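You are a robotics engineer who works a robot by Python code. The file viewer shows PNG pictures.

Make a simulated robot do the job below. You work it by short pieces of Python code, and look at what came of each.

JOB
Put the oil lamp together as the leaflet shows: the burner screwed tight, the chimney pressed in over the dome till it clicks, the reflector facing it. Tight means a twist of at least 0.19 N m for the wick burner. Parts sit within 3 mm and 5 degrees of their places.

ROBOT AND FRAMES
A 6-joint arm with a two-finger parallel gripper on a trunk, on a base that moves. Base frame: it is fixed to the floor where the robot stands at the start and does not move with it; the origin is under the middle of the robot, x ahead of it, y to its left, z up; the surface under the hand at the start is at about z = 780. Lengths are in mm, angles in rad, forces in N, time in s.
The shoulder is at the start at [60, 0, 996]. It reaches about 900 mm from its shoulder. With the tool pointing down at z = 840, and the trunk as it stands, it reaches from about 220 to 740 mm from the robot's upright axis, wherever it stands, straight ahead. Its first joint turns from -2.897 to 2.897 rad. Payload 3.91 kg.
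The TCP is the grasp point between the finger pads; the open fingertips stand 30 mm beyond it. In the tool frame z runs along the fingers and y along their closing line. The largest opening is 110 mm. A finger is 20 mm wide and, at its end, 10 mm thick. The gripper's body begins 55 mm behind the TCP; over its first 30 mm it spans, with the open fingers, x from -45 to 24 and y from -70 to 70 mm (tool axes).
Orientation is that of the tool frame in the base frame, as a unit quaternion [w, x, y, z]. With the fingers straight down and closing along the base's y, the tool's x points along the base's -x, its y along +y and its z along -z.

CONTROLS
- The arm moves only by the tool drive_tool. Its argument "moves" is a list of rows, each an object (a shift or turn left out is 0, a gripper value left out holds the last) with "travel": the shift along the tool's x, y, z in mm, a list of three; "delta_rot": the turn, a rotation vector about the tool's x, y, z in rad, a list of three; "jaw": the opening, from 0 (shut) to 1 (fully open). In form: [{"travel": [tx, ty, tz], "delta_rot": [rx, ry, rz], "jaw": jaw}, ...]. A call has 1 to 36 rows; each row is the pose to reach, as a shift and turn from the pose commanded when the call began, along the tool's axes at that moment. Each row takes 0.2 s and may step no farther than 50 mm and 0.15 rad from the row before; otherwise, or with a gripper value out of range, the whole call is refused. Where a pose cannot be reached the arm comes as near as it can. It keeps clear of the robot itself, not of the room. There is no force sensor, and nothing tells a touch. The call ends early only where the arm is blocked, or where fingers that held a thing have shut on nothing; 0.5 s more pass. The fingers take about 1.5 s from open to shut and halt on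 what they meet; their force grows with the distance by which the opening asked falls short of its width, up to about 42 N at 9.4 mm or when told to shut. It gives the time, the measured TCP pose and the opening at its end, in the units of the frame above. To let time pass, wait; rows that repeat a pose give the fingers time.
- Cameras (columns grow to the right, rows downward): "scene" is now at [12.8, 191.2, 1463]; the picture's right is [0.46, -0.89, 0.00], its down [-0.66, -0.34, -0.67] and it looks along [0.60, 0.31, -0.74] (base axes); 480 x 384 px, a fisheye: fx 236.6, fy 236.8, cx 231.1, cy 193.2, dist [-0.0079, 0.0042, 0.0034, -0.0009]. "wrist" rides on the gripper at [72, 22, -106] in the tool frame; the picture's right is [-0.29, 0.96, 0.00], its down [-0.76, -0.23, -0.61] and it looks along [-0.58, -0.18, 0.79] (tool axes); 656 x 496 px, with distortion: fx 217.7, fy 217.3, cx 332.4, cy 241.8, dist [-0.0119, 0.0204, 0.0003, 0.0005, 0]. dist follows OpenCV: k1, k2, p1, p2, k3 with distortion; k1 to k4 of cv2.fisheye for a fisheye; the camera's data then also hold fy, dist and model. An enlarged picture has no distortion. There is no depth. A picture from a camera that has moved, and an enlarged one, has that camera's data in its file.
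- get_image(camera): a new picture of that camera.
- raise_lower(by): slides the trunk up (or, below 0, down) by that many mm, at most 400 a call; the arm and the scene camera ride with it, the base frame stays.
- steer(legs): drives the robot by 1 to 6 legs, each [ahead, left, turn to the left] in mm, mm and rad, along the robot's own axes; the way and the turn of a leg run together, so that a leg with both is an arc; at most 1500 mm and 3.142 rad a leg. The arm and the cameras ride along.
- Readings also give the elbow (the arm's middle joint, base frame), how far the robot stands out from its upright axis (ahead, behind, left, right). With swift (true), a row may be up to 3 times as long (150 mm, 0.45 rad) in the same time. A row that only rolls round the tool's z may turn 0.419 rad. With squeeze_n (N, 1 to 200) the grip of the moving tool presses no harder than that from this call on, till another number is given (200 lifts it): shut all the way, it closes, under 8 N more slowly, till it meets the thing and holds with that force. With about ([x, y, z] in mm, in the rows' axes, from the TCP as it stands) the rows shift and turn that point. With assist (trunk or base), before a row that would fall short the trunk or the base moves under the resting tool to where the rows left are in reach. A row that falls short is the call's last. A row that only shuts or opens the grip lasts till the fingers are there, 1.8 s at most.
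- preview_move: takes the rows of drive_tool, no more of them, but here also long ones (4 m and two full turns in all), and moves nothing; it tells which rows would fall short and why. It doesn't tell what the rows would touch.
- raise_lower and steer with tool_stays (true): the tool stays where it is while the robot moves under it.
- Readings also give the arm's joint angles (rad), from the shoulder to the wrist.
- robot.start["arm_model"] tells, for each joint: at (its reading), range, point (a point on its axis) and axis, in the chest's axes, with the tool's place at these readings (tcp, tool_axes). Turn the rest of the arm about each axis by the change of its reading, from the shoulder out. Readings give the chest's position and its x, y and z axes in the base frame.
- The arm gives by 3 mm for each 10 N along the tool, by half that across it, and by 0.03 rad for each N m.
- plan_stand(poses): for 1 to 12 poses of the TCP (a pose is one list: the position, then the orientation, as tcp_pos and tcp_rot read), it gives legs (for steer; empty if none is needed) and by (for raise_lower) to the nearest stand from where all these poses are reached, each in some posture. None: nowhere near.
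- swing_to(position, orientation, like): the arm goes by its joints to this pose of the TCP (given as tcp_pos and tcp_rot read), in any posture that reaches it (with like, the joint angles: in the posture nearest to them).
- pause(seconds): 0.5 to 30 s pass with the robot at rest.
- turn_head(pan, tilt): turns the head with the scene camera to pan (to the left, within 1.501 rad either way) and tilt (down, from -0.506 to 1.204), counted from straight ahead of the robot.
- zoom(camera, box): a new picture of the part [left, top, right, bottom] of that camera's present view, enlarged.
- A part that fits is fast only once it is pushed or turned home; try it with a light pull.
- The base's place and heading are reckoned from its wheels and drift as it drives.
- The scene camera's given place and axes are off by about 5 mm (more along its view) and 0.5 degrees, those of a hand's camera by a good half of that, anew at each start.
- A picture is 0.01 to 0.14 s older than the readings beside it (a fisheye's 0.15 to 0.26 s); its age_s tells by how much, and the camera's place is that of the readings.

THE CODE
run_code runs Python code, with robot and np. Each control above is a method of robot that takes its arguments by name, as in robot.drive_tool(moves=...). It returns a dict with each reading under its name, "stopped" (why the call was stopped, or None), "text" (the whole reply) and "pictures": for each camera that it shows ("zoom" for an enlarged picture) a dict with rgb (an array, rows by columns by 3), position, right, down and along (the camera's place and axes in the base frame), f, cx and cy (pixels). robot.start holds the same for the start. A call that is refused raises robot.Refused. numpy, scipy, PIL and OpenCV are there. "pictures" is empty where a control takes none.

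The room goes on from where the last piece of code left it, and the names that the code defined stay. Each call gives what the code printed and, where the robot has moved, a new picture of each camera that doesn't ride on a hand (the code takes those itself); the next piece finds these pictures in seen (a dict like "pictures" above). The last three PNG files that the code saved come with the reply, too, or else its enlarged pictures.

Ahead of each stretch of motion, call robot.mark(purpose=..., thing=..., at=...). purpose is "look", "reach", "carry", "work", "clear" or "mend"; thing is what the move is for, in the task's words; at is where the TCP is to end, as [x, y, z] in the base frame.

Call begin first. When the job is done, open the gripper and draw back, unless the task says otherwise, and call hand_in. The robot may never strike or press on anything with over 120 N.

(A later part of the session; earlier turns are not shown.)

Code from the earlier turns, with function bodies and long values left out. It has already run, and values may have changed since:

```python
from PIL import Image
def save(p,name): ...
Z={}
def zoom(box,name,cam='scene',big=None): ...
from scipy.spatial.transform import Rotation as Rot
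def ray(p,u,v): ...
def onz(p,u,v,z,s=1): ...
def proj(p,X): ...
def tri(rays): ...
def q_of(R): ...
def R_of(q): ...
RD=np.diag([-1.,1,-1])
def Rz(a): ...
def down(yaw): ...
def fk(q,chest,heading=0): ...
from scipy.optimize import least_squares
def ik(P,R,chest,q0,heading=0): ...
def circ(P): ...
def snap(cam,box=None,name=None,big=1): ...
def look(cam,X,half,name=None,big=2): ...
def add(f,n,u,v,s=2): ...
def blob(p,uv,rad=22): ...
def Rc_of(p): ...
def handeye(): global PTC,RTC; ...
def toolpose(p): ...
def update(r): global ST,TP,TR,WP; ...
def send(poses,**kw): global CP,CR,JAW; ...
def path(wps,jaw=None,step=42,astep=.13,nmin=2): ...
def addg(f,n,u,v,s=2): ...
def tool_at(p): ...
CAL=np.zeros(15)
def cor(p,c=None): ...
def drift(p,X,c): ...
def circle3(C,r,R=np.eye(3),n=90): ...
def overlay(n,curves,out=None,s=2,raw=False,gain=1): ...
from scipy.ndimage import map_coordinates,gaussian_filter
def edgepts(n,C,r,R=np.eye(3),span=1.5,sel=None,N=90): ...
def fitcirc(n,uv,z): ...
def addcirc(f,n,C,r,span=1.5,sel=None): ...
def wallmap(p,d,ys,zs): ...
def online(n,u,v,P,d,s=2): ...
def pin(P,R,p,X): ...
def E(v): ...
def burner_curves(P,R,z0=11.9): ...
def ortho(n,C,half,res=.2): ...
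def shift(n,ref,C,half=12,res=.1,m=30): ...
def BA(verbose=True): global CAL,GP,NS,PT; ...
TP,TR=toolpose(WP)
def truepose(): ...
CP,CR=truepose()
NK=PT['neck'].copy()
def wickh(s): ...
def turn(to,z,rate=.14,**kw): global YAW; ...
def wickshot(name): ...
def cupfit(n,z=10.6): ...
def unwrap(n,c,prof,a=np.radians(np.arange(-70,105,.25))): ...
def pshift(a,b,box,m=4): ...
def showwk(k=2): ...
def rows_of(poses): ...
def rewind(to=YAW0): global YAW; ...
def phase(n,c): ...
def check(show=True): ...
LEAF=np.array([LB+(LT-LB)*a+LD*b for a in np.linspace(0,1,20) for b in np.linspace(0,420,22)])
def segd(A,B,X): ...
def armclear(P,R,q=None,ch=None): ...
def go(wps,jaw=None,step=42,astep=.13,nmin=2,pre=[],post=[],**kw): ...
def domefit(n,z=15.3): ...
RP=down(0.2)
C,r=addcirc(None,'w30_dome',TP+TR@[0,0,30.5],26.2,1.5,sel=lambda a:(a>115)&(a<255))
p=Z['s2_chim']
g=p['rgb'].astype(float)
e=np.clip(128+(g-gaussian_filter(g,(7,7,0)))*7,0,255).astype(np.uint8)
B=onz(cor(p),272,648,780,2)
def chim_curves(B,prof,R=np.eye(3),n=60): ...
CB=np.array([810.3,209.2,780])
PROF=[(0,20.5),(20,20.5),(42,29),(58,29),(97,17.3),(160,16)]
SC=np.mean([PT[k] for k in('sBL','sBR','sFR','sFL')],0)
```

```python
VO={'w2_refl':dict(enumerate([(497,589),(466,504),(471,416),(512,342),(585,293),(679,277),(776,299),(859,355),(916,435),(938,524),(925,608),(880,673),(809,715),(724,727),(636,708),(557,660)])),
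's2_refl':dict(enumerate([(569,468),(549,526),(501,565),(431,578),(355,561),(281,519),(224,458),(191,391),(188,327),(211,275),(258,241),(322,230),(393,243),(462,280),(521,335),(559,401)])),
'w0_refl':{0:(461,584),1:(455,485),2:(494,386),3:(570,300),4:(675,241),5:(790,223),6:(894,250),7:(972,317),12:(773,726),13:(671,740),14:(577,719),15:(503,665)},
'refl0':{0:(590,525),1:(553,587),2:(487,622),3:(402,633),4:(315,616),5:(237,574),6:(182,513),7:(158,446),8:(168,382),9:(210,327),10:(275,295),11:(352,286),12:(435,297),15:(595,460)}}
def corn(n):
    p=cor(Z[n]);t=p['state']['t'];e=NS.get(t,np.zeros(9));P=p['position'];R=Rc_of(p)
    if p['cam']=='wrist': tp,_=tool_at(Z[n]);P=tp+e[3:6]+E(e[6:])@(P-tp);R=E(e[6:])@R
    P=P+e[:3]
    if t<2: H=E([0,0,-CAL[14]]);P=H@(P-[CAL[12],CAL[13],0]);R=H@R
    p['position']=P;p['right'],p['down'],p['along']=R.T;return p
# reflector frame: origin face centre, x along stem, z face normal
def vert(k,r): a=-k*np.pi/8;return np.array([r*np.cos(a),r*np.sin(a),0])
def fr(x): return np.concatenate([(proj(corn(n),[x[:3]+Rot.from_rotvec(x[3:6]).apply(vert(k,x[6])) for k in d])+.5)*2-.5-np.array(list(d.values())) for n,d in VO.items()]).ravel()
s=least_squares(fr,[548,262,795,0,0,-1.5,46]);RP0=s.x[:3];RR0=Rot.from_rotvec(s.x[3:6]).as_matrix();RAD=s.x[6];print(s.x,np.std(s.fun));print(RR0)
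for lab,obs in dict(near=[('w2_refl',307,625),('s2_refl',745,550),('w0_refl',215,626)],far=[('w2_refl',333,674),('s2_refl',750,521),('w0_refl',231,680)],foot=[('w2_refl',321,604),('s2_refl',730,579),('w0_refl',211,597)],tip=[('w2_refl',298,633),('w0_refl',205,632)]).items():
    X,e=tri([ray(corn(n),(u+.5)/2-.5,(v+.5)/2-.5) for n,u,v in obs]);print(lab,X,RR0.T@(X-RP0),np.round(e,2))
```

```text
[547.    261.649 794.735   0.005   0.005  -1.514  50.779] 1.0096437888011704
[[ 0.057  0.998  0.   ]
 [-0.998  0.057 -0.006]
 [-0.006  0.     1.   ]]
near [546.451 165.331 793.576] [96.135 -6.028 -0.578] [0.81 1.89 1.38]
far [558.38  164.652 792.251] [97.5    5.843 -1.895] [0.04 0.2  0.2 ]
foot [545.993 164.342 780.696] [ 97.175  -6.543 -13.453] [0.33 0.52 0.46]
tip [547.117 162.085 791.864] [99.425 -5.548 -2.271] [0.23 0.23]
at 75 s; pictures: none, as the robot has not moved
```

```python
def tray(n,u,v,s=2):
    o,d=ray(cor(Z[n]),(u+.5)/s-.5,(v+.5)/s-.5);P,R=tool_at(Z[n]);return R.T@(o-P),R.T@d
def tplane(n,u,v,ax,val):
    o,d=tray(n,u,v);return o+d*(val-o[ax])/d[ax]
print('rear -y bottom',tri([tray('s8_font',367,200),tray('s13_font',697,351)]))
for uv in [(455,288),(490,183),(415,95)]: print(tplane('s8_font',*uv,0,-45))
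print(tplane('s13_font',745,245,0,-45),tplane('s13_font',630,300,0,-24))
print('cam low',tri([tray('s0_grip',285,635),tray('s17_font',267,131),tray('s20_font',650,372),tray('s11_font',348,208)]))
print('cam a',tri([tray('s0_grip',205,535),tray('s20_font',547,315),tray('s11_font',282,95)]))
print('cam b',tri([tray('s0_grip',290,452),tray('s20_font',628,215),tray('s11_font',378,42)]))
print('cam c',tri([tray('s0_grip',373,525),tray('s20_font',726,272),tray('s11_font',440,150)]))
print('rail corner',tri([tray('s15_font',305,230),tray('s12_font',440,45),tray('s20_font',335,293)]))
for uv in [(148,590),(608,725),(640,655),(168,520),(192,432),(697,555)]: print('body',tplane('s0_grip',*uv,0,23.5))
for uv in [(70,790),(52,775),(58,707),(84,585),(95,540),(118,508),(530,905),(578,868),(600,820),(672,735),(695,672)]: print('finger',tplane('s0_grip',*uv,0,10))
for uv in [(317,345),(655,390),(350,220)]: print('ring',tplane('s0_grip',*uv,0,0))
for uv in [(849,293),(975,266),(1058,462),(1132,455),(1200,650),(1310,940)]: print('fing w',tplane('w27_dome',*uv,0,10))
```

```text
rear -y bottom (array([-44.842, -13.462, -63.545]), [np.float64(0.29620801646513595), np.float64(0.2962080164650848)])
[-45.     19.448 -67.653]
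[-45.     16.294 -96.882]
[-45.    -12.072 -97.349]
[-45.    -17.823 -99.169] [-24.     -8.188 -57.34 ]
cam low (array([  88.615,   13.928, -103.5  ]), [np.float64(4.7720067175395515), np.float64(3.8829502613822995), np.float64(4.360385168232885), np.float64(2.741342364446835)])
cam a (array([  95.72,   37.69, -125.05]), [np.float64(1.6461229389283338), np.float64(1.3946351544855078), np.float64(1.284535261759617)])
cam b (array([  84.597,   27.403, -141.65 ]), [np.float64(2.3351406614583925), np.float64(1.323324749723557), np.float64(1.221659828477124)])
cam c (array([  88.052,    6.707, -131.814]), [np.float64(4.5122831284212745), np.float64(2.289317251285038), np.float64(3.3763579858457207)])
rail corner (array([ 25.929,  52.98 , -54.725]), [np.float64(1.5117865861481548), np.float64(2.462186072000811), np.float64(1.0307704471605965)])
body [ 23.5    52.968 -57.006]
body [ 23.5   -55.503 -56.891]
body [ 23.5   -53.649 -77.45 ]
body [ 23.5    53.198 -78.379]
body [  23.5     53.711 -102.985]
body [  23.5    -53.134 -104.898]
finger [10.    59.193 29.795]
finger [10.    65.428 26.343]
finger [10.    68.864  0.485]
finger [ 10.     70.534 -42.835]
finger [ 10.     70.744 -57.508]
finger [ 10.     67.197 -68.726]
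finger [ 10.    -65.022  16.099]
finger [ 10.    -70.056  -1.314]
finger [ 10.    -68.301 -18.522]
finger [ 10.    -71.576 -49.37 ]
finger [ 10.    -68.375 -67.876]
ring [   0.      34.624 -118.316]
ring [   0.     -34.042 -126.083]
ring [   0.      36.687 -147.853]
fing w [10.    16.738 29.54 ]
fing w [10.    25.102 28.387]
fing w [10.    26.443  1.548]
fing w [10.    30.327  0.295]
fing w [ 10.     30.156 -18.661]
fing w [ 10.     30.294 -39.434]
at 75 s; pictures: none, as the robot has not moved
```

```python
def boxpts(x,y,z,h=4):
    g=[np.linspace(a,b,max(2,int(np.ceil((b-a)/h))+1)) for a,b in (x,y,z)];P=np.stack(np.meshgrid(*g,indexing='ij'),-1);m=np.ones(P.shape[:3],bool);m[1:-1,1:-1,1:-1]=False;return P[m]
def cylpts(r,z0,z1): return np.concatenate([circle3([0,0,z],r,n=36) for z in np.arange(z0,z1+1,8)])
def handpts(w):
    h=w/2;L=[]
    for s in (1,-1):
        yy=lambda a,b:tuple(sorted((s*(h+a),s*(h+b))))
        L+=[boxpts((-10,10),yy(0,10.5),(0,30)),boxpts((-10,10),yy(0,14.5),(-45,0)),boxpts((-12,12),yy(-1,16),(-72,-45))]
    cam=boxpts((-14,14),(-14,14),(-34,0),6)@RTC.T+PTC
    L+=[boxpts((-24,24),(-56,56),(-107,-55)),boxpts((-45,-24),(-18,20),(-102,-58)),cylpts(38,-150,-110),cylpts(32,-235,-155),cam,boxpts((30,80),(8,28),(-140,-115),8)]
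    return np.concatenate(L)
HP=handpts(110)
LA=np.radians(2.3);nF=-np.array([np.cos(LA),np.sin(LA),0]);sF=np.array([0,0,-1.])
RRF=np.c_[sF,np.cross(nF,sF),nF];RPF=np.r_[SC[:2],SC[2]-32+99.5]+8.5*nF
LPZ=np.array([780,792,805,838,853,855,868,869,883.4,883.5,891.4,913.4,929.4,968.4,1031.4]);LPR=np.array([32,32,45,45,18,18,18,25,26.2,20.5,20.5,29,29,17.3,16])
zz=np.arange(780,1031.5,1.);rr=np.interp(zz,LPZ,LPR)
from scipy.spatial import cKDTree
KT=cKDTree(np.r_[np.c_[rr,zz],np.c_[np.arange(17),np.full(17,1031.4)]])
def dlamp(X):
    r=np.linalg.norm(X[:,:2]-NK[:2],axis=1);d=KT.query(np.c_[r,X[:,2]],distance_upper_bound=90)[0];d=np.minimum(d,90);ins=(X[:,2]<1031.4)&(r<np.interp(X[:,2],LPZ,LPR));d[ins]*=-1
    q=np.abs((X-SC)@Rz(LA))[:,:2]-11;ds=np.linalg.norm(np.maximum(np.c_[q,X[:,2]-SC[2]],0),axis=1)
    return np.minimum(d,ds)
dwall=lambda X:862-0.058*(X[:,1]-370)-X[:,0]
KL=cKDTree(LEAF)
def grasp(phi,e,flip,d,x0):
    phi,e=np.radians([phi,e]);rad=np.array([-np.cos(phi),np.sin(phi),0]);n=np.array([0,0,1.])
    z=-(n*np.sin(e)+rad*np.cos(e));x=flip*(n*np.cos(e)-rad*np.sin(e));R=np.c_[x,np.cross(z,x),z]
    return np.array([0,0,-1.25])-R@[x0,0,d],R
HS=HP[::3]
for phi in np.arange(-146.25,147,11.25):
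    row=[]
    for e in (22,26,30,40,50,60,70,80,90):
        best=-99
        for flip in (1,-1):
            for d,x0 in ((20,-4),(24,0),(24,-4),(24,4)):
                g,R=grasp(phi,e,flip,d,x0);X=HS@R.T+g
                if (X@RR0.T+RP0)[:,2].min()<781: continue
                Y=X@RRF.T+RPF;best=max(best,min(dlamp(Y).min(),dwall(Y).min()))
        row.append(round(best))
    print(phi,row,'from at pick',np.round(RR0@[-np.cos(np.radians(phi)),np.sin(np.radians(phi)),0],2),'final',np.round(RRF@[-np.cos(np.radians(phi)),np.sin(np.radians(phi)),0],2))
```

```text
-146.25 [-35, -35, -35, -35, -25, -12, -7, -5, -5] from at pick [-0.51 -0.86 -0.01] final [-0.02  0.56 -0.83]
-135.0 [-31, -32, -32, -31, -22, -13, -6, -5, -5] from at pick [-0.67 -0.75 -0.  ] final [-0.03  0.71 -0.71]
-123.75 [-19, -20, -21, -21, -20, -16, -9, -5, -5] from at pick [-0.8 -0.6 -0. ] final [-0.03  0.83 -0.56]
-112.5 [-6, -7, -8, -10, -13, -15, -16, -11, -7] from at pick [-0.9  -0.43 -0.  ] final [-0.04  0.92 -0.38]
-101.25 [0, 1, 1, 1, -3, -8, -15, -16, -16] from at pick [-0.97 -0.25 -0.  ] final [-0.04  0.98 -0.2 ]
-90.0 [2, 2, 2, 2, 1, -3, -6, -14, -16] from at pick [-1.   -0.06 -0.  ] final [-0.04  1.    0.  ]
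-78.75 [2, 2, 2, 1, -2, -7, -14, -13, -15] from at pick [-0.99  0.14  0.  ] final [-0.04  0.98  0.2 ]
-67.5 [7, 7, 6, -3, -12, -14, -15, -9, -7] from at pick [-0.94  0.33  0.  ] final [-0.04  0.92  0.38]
-56.25 [4, 0, -5, -14, -15, -15, -7, -4, -5] from at pick [-0.86  0.51  0.  ] final [-0.03  0.83  0.56]
-45.0 [-10, -11, -12, -14, -15, -11, -4, -4, -5] from at pick [-0.75  0.67  0.  ] final [-0.03  0.71  0.71]
-33.75 [-13, -13, -14, -14, -13, -11, -4, -4, -5] from at pick [-0.6   0.8   0.01] final [-0.02  0.56  0.83]
-22.5 [-13, -14, -13, -13, -14, -11, -4, -4, -5] from at pick [-0.43  0.9   0.01] final [-0.02  0.38  0.92]
-11.25 [-14, -15, -13, -13, -14, -11, -4, -4, -5] from at pick [-0.25  0.97  0.01] final [-0.01  0.19  0.98]
0.0 [-15, -15, -13, -13, -14, -12, -4, -4, -5] from at pick [-0.06  1.    0.01] final [0. 0. 1.]
11.25 [-14, -15, -13, -13, -14, -12, -5, -4, -5] from at pick [0.14 0.99 0.01] final [ 0.01 -0.19  0.98]
22.5 [-14, -14, -14, -14, -14, -11, -4, -4, -5] from at pick [0.33 0.94 0.01] final [ 0.02 -0.38  0.92]
33.75 [-14, -13, -13, -14, -15, -11, -4, -4, -5] from at pick [0.51 0.86 0.01] final [ 0.02 -0.56  0.83]
45.0 [-7, -10, -13, -14, -15, -12, -4, -4, -5] from at pick [0.67 0.75 0.  ] final [ 0.03 -0.71  0.71]
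56.25 [4, 0, -5, -14, -14, -15, -7, -4, -5] from at pick [0.8 0.6 0. ] final [ 0.03 -0.83  0.56]
67.5 [8, 8, 6, -3, -12, -14, -14, -10, -7] from at pick [0.9  0.43 0.  ] final [ 0.04 -0.92  0.38]
78.75 [2, 2, 2, 2, -1, -11, -14, -14, -16] from at pick [0.97 0.25 0.  ] final [ 0.04 -0.98  0.2 ]
90.0 [2, 2, 2, 2, 0, -4, -6, -15, -16] from at pick [1.   0.06 0.  ] final [ 0.04 -1.    0.  ]
101.25 [0, 0, 1, 0, -3, -12, -15, -15, -15] from at pick [ 0.99 -0.14 -0.  ] final [ 0.04 -0.98 -0.2 ]
112.5 [-6, -7, -8, -10, -14, -15, -16, -11, -7] from at pick [ 0.94 -0.33 -0.  ] final [ 0.04 -0.92 -0.38]
123.75 [-19, -20, -21, -21, -20, -17, -8, -5, -5] from at pick [ 0.86 -0.51 -0.  ] final [ 0.03 -0.83 -0.56]
135.0 [-31, -32, -31, -31, -22, -14, -8, -5, -5] from at pick [ 0.75 -0.67 -0.  ] final [ 0.03 -0.71 -0.71]
146.25 [-35, -35, -35, -35, -25, -12, -8, -5, -5] from at pick [ 0.6  -0.8  -0.01] final [ 0.02 -0.56 -0.83]
at 75 s; pictures: none, as the robot has not moved
```

```python
def tilt(yaw,a): return Rz(yaw)@Rot.from_rotvec([0,-a,0]).as_matrix()@RD
RC=tilt(0.0,np.radians(20));print(RC)
GC=CB+[0,0,135]-RC@[0,0,5]
robot.mark(purpose='reach',thing='chimney',at=GC.tolist())
pre=GC-RC@[0,0,62]
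ps=path([([756,367,965],tilt(.17,.05)),([762,290,1005],tilt(.05,.27)),(pre-RC@[0,0,18]+[0,8,0],RC),(pre,RC)],step=36)
send([(P,R,.42 if i<2 else .58) for i,(P,R,j) in enumerate(ps)])
def enh(n,k=5,sg=7):
    g=Z[n]['rgb'].astype(float);Z[n+'E']=dict(Z[n],rgb=np.clip(g*.5+60+(g-gaussian_filter(g,(sg,sg,0)))*k,0,255).astype(np.uint8));return n+'E'
look('wrist',CB+[0,0,110],75,'w31_chim',2)
overlay(enh('w31_chim',3),chim_curves(CB,PROF))
snap('scene',[225,165,305,245],'s31_red',2)
```

```text
[[-0.94   0.     0.342]
 [ 0.     1.     0.   ]
 [-0.342  0.    -0.94 ]]
t 77.4 stopped None tcp [788.163 209.151 976.9  ] err [ 0.779 -0.049 -1.059] rot err [0.0017, -0.0026, 0.0087] grip 63.6 q [0.087, 1.0, 0.0, 0.874, 0.045, 0.918, -0.115] chest [57.1, 260.1, 1077.2]
at 77 s; pictures: scene, w31_chim.png, o_w31_chimE.png, s31_red.png
```

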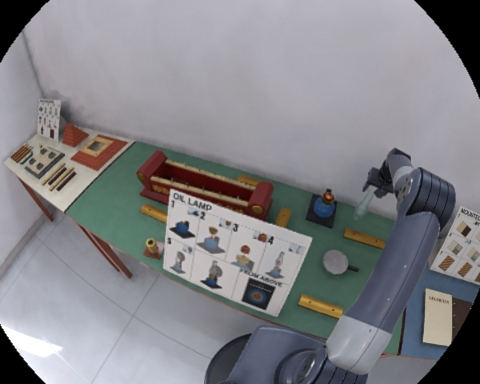

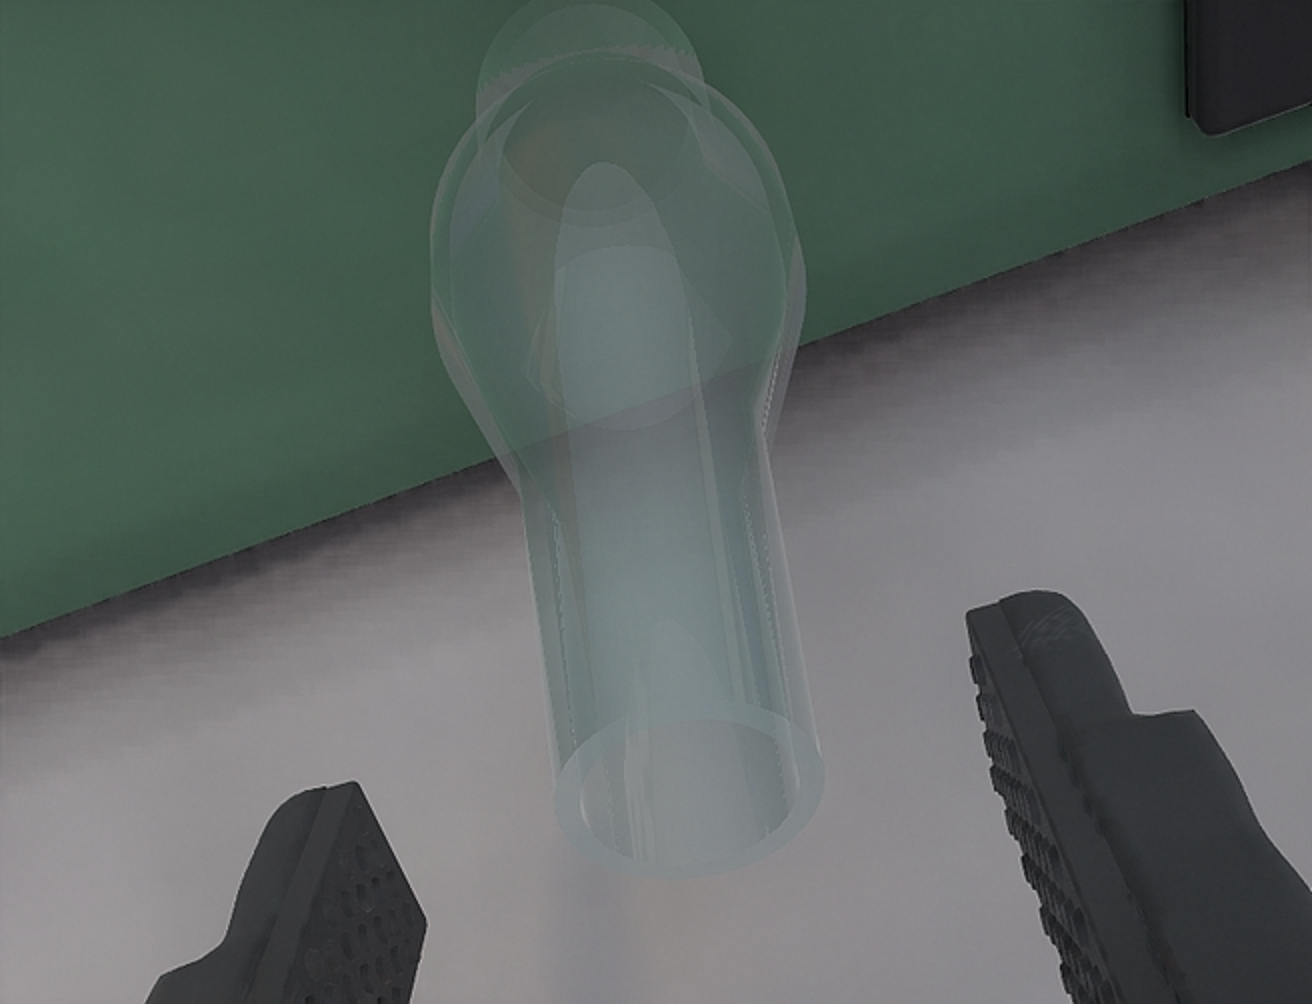

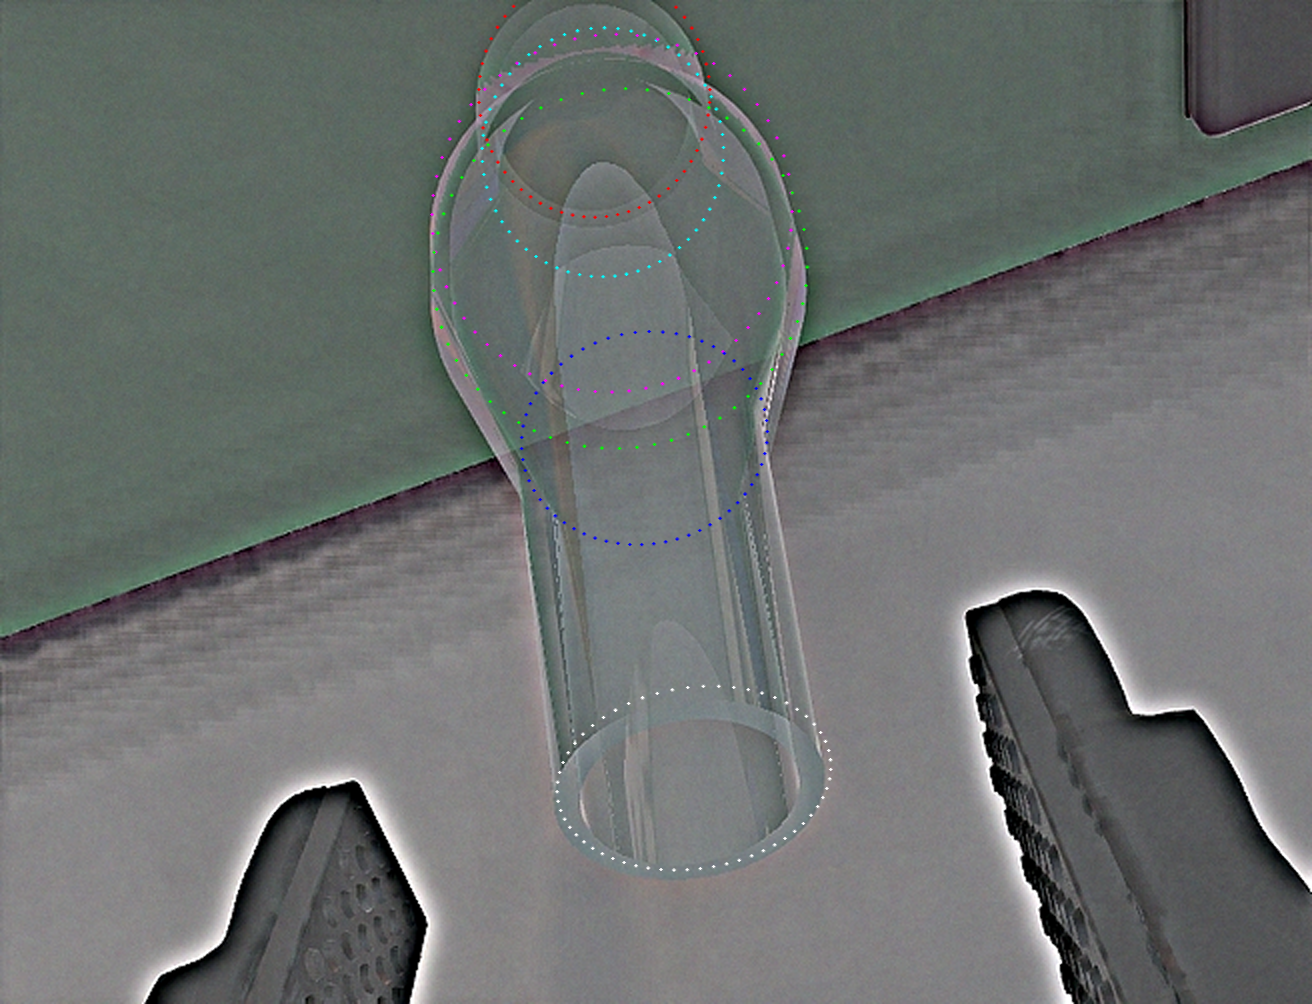

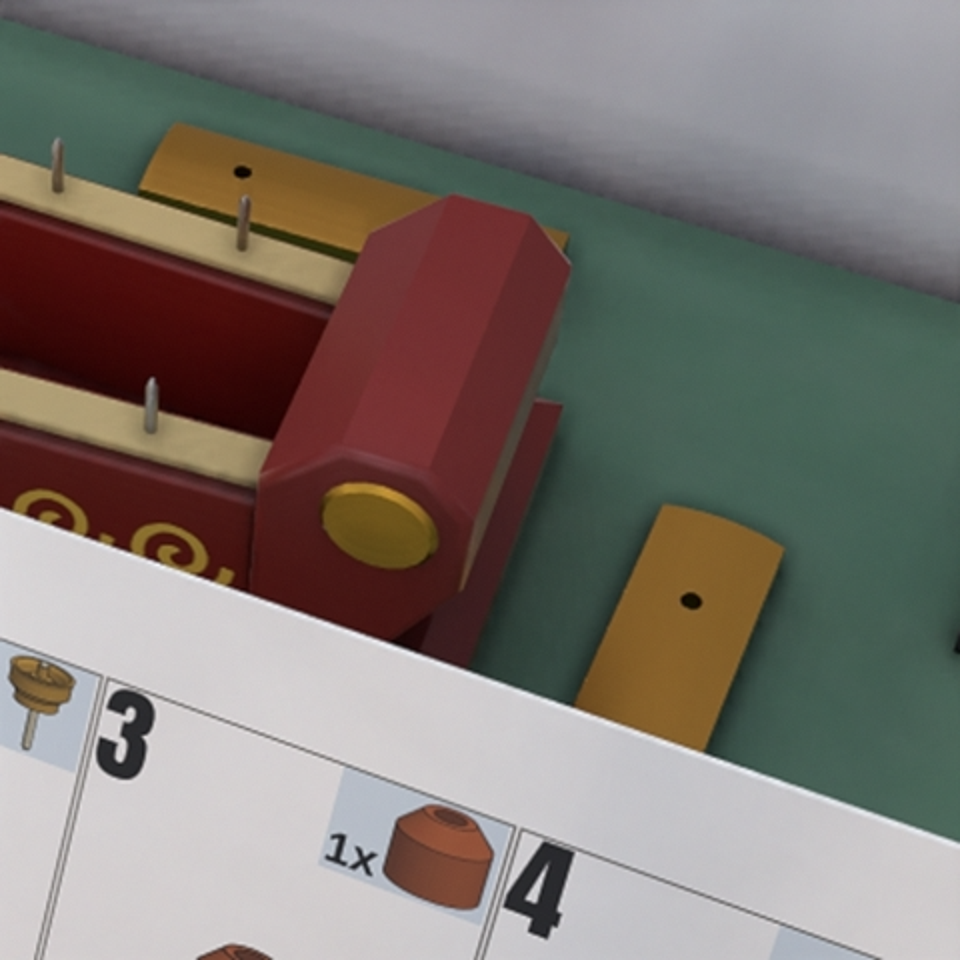

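```python
GC=GC+[.8,-.3,0]
ps=path([(GC,RC)],jaw=.46,step=22)
send(ps+[(GC,RC,0.0)],squeeze_n=28)
look('wrist',CB+[0,0,105],105,'w32_chim',0)
overlay(enh('w32_chim',3),chim_curves(CB+[1.5,-.3,0],PROF))
look('scene',CB+[0,0,90],30,'s32_chim',2)
```

```text
t 79.8 stopped None tcp [810.95  208.535 919.118] err [ 1.56  -0.365 -0.581] rot err [0.005, -0.0015, 0.0072] grip 33.5 q [0.084, 1.143, 0.0, 0.775, 0.047, 0.874, -0.115] chest [57.2, 260.1, 1077.2]
at 80 s; pictures: scene, o_w32_chimE.png, s32_chim.png
```

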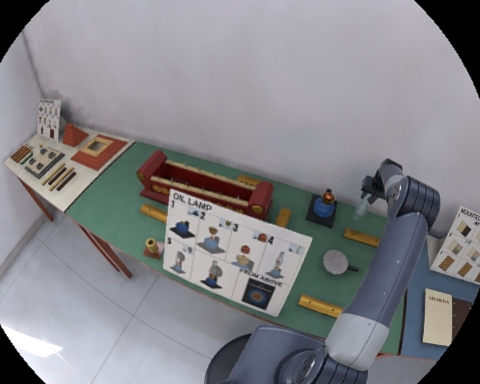

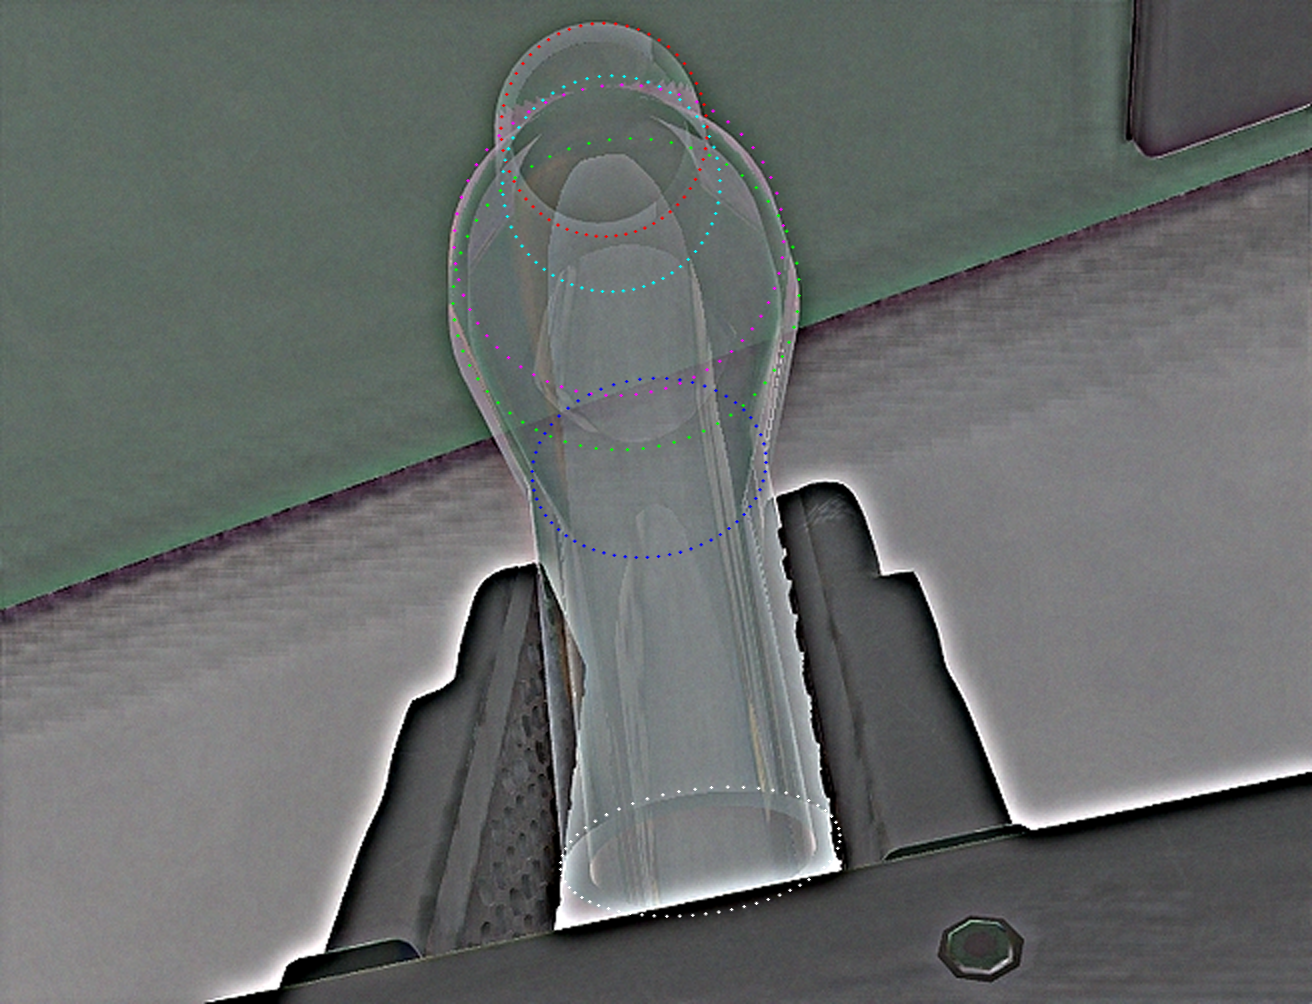

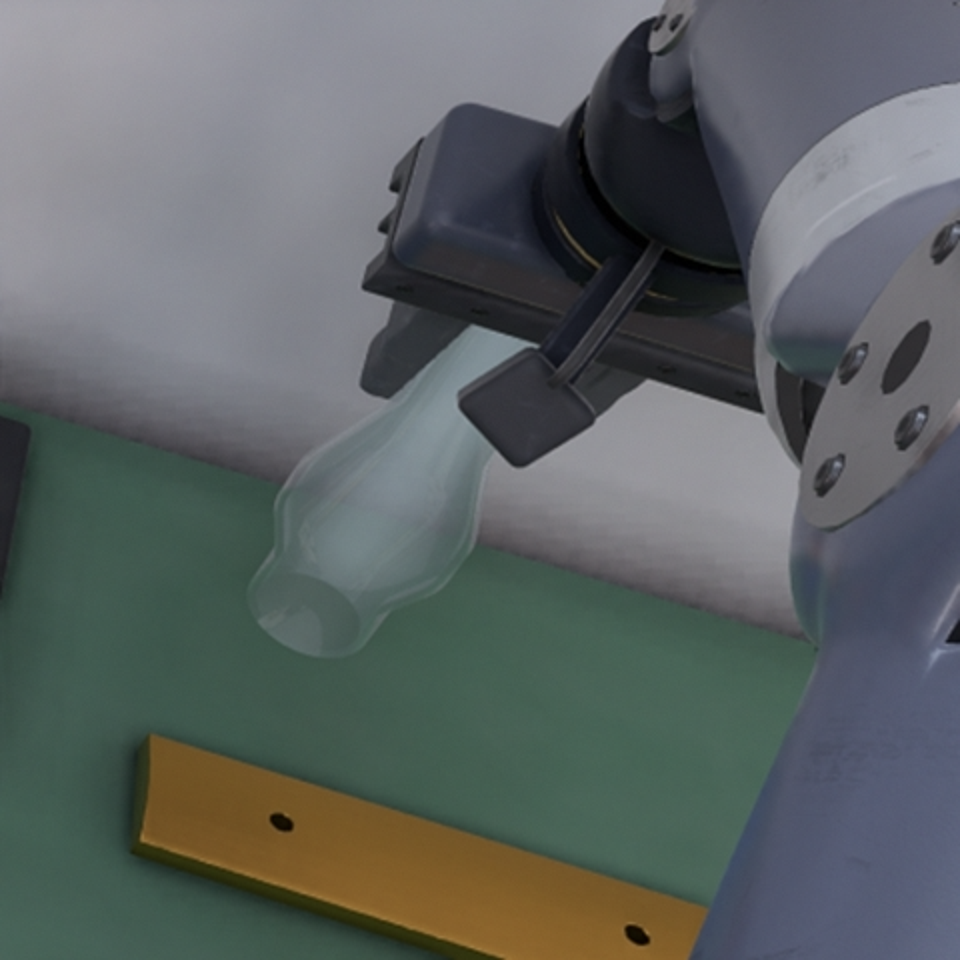

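```python
CBT=TR.T@(np.array([811.9,208.2,780])-TP);CRT=TR.T.copy();print(CBT)
HOV=np.array([NK[0]-1.6,NK[1]+.3,1046])
robot.mark(purpose='carry',thing='chimney',at=[HOV[0],HOV[1],1011])
go([([806,211,975],RC),([785,260,1055],RC),([760,350,1075],RC),(HOV,RC)],step=32)
look('wrist',[NK[0],NK[1],905],48,'w33_chim',2)
def cupcurves(): return [circle3([NK[0],NK[1],883.4],26.2),circle3([NK[0],NK[1],883.4],22.9)]
overlay(enh('w33_chim',3),chim_curves(TP+TR@CBT,PROF[:1],TR@CRT)+cupcurves())
look('scene',[NK[0],NK[1],930],25,'s33_chim',0)
overlay('s33_chim',chim_curves(TP+TR@CBT,PROF[:1],TR@CRT)+cupcurves())
print(TP+TR@CBT)
```

```text
[ 46.889  -1.037 130.978]
t 82.6 stopped None tcp [ 755.228  370.304 1043.928] err [-0.419  0.644 -2.072] rot err [0.003, 0.0007, 0.0093] grip 33.5 q [-0.188, 0.857, 0.0, 0.923, -0.068, 1.016, 0.206] chest [57.1, 260.6, 1077.2]
[755.872 369.692 904.809]
at 83 s; pictures: scene, w33_chim.png, o_w33_chimE.png, o_s33_chim.png
```

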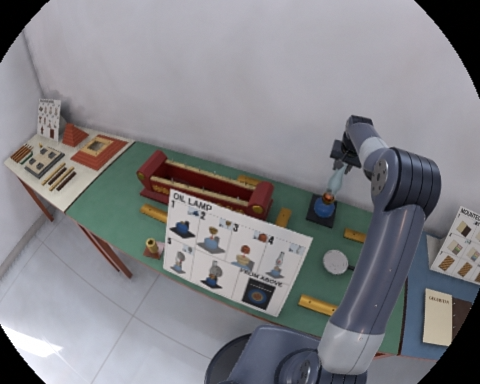

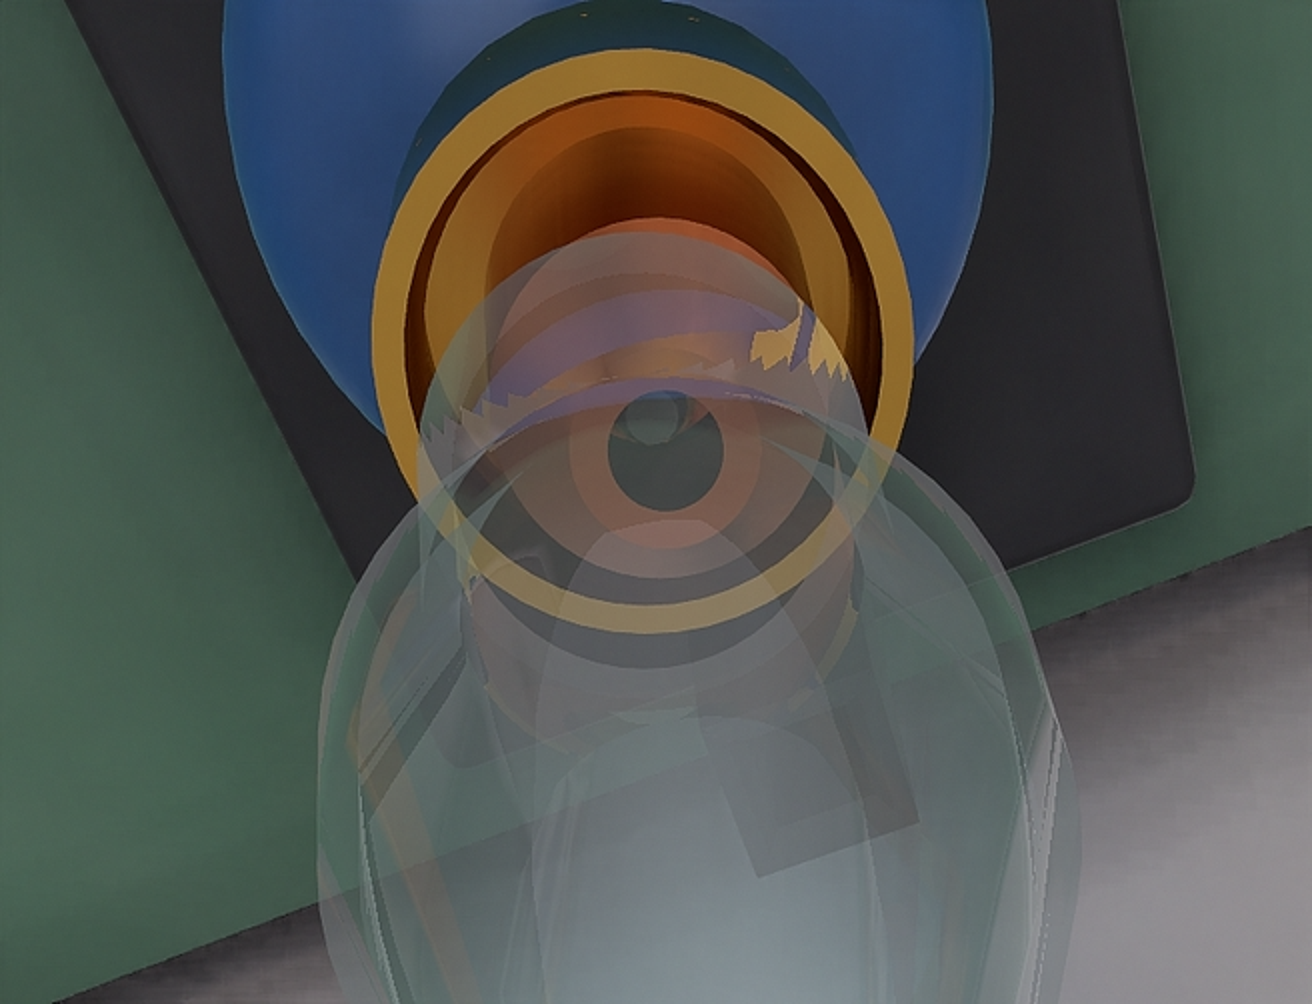

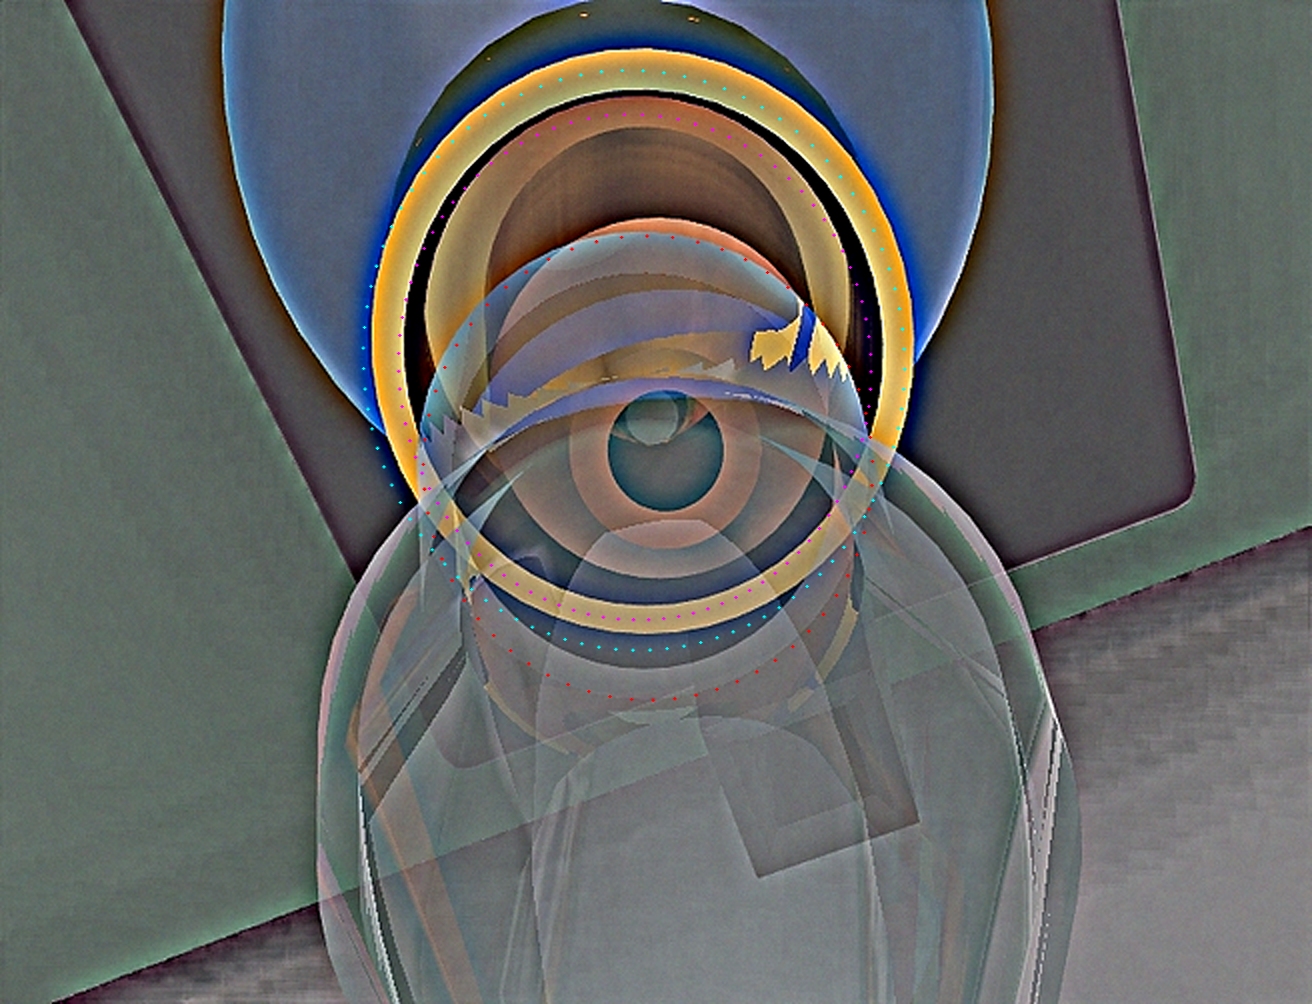

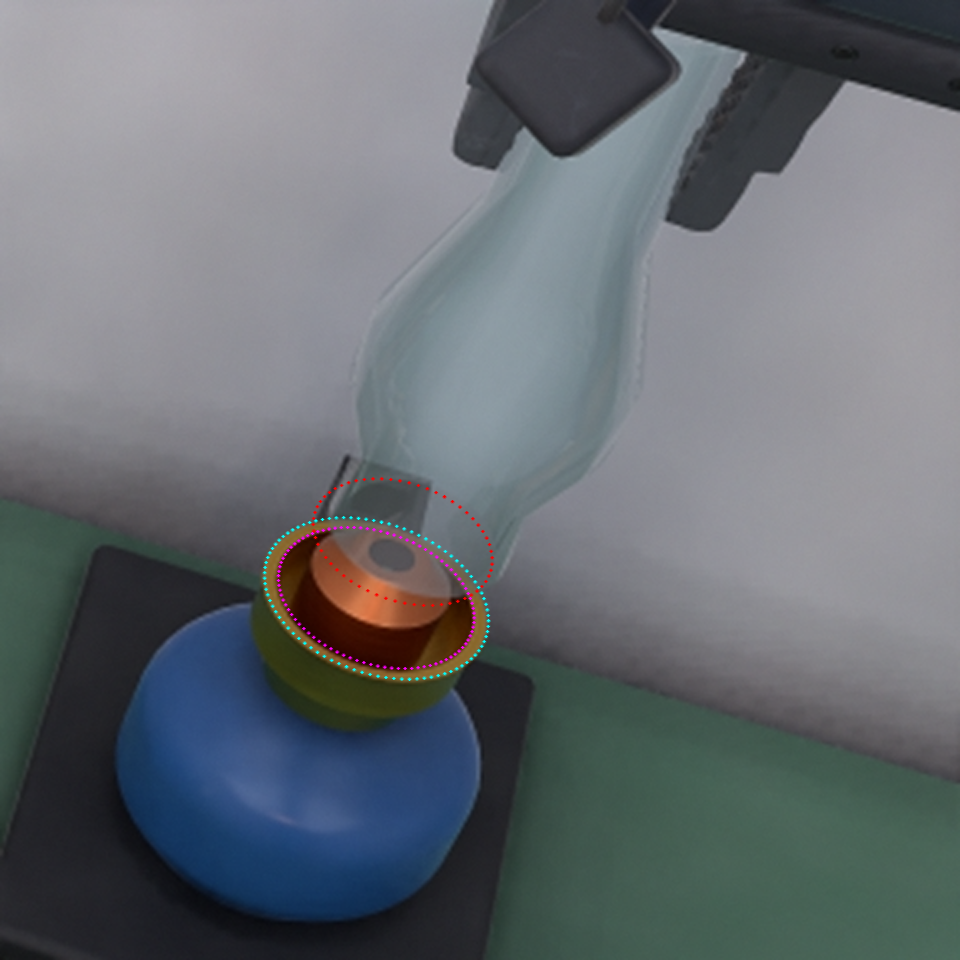

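```python
look('scene',[NK[0],NK[1],895],16,'s33b',0)
Cw,_=addcirc(None,'w33_chim',[NK[0]-1.4,NK[1]+1.3,883.4],26.2,1.2)
Bw,_=addcirc(None,'w33_chim',TP+TR@CBT,20.6,1.0,sel=lambda a:(a>80)&(a<260))
Cs,_=addcirc(None,'s33b',[NK[0],NK[1],883.4],26.2,1.0)
Bs,_=addcirc(None,'s33b',[758.5,367.6,904.8],20.6,1.3,sel=lambda a:(a>100)&(a<230))
print('wrist',Bw-Cw,'scene',Bs-Cs)
X,e=tri([(Bw-Cw,(lambda d:d/np.linalg.norm(d))(Bw-cor(Z['w33_chim'])['position'])),(Bs-Cs,(lambda d:d/np.linalg.norm(d))(Bs-cor(Z['s33b'])['position']))]);print(X,e)
overlay(enh('s33b',2),[circle3(Bs,20.6),circle3(Cs,26.2)])
```

```text
None w33_chim [755.89  370.701 883.4  ] 26.11 0.025
None w33_chim [755.69  369.331 904.809] 20.73 0.045
None s33b [756.291 369.5   883.4  ] 26.19 0.153
None s33b [759.668 367.41  904.8  ] 20.5 0.169
wrist [-0.2   -1.37  21.409] scene [ 3.377 -2.09  21.4  ]
[-3.139 -1.064 27.385] [np.float64(0.2925551197726444), np.float64(0.2925551197726447)]
at 83 s; pictures: o_s33bE.png
```

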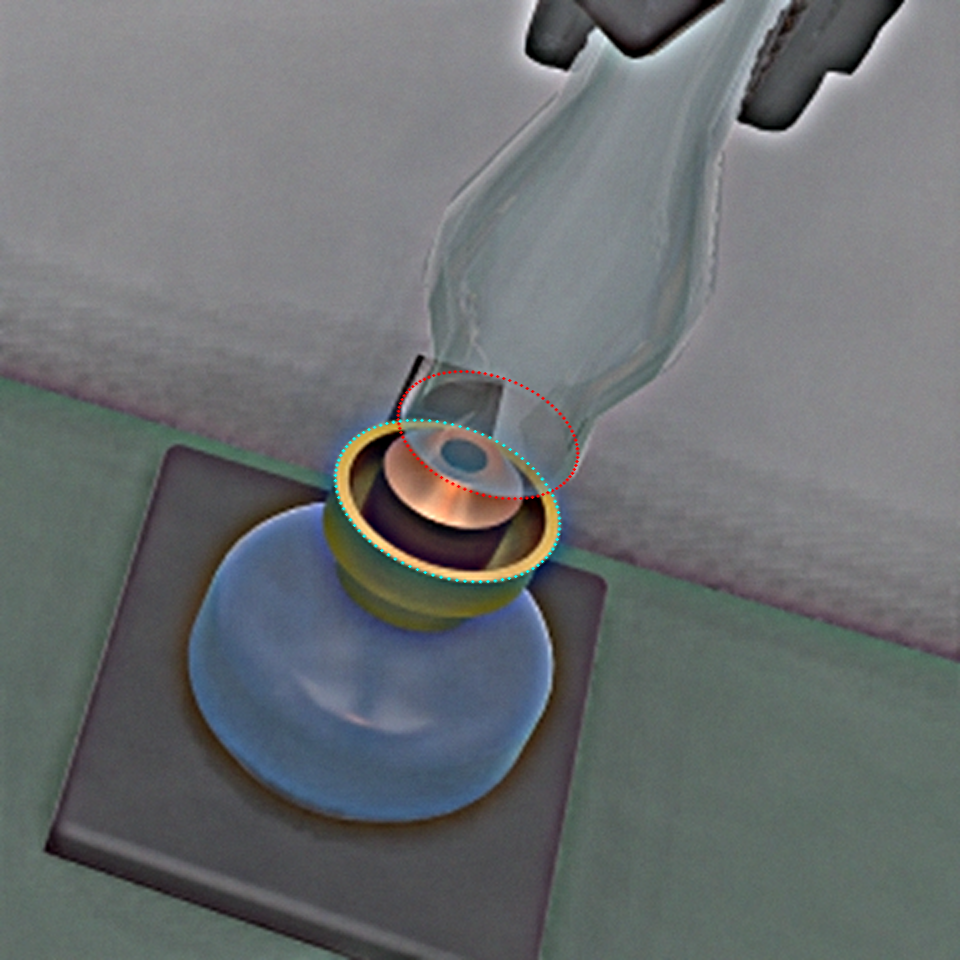

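```python
P1=CP+[1.2,1.4,-5];go([(P1,RC),(P1+[0,0,-18],RC)],step=10)
def chimcheck(k,show=True):
    w,s=f'w{k}_chim',f's{k}_chim'
    look('wrist',[NK[0],NK[1],883],48,w,2 if show else 0);look('scene',[NK[0],NK[1],930],25,s,2 if show else 0)
    Cw,r=addcirc(None,w,[NK[0]-.7,NK[1]+.6,883.4],26.2,1.5,sel=lambda a:(a>80)&(a<260))
    Cw,r=addcirc(None,w,Cw,26.2,.8)
    Bw,_=addcirc(None,w,TP+TR@CBT2,20.73,.5,sel=lambda a:(a>80)&(a<260));print('rel',Bw-Cw,'cup in tool',TR.T@(Cw-TP))
P,R=tool_at(Z['w33_chim']);CBT2=R.T@(Bw-P)
chimcheck(34)
```

```text
t 84.0 stopped None tcp [ 758.708  371.275 1021.647] err [ 1.86   0.215 -1.353] rot err [0.0033, -0.0005, 0.0088] grip 33.5 q [-0.19, 0.885, 0.0, 0.944, -0.072, 0.967, 0.213] chest [57.1, 260.6, 1077.2]
None w34_chim [758.195 369.597 883.4  ] 26.14 0.022
None w34_chim [758.167 369.594 883.4  ] 26.13 0.025
None w34_chim [759.351 370.382 882.529] 20.73 0.036
rel [ 1.184  0.788 -0.871] cup in tool [ 47.869  -2.133 129.69 ]
at 84 s; pictures: scene, w34_chim.png, s34_chim.png
```

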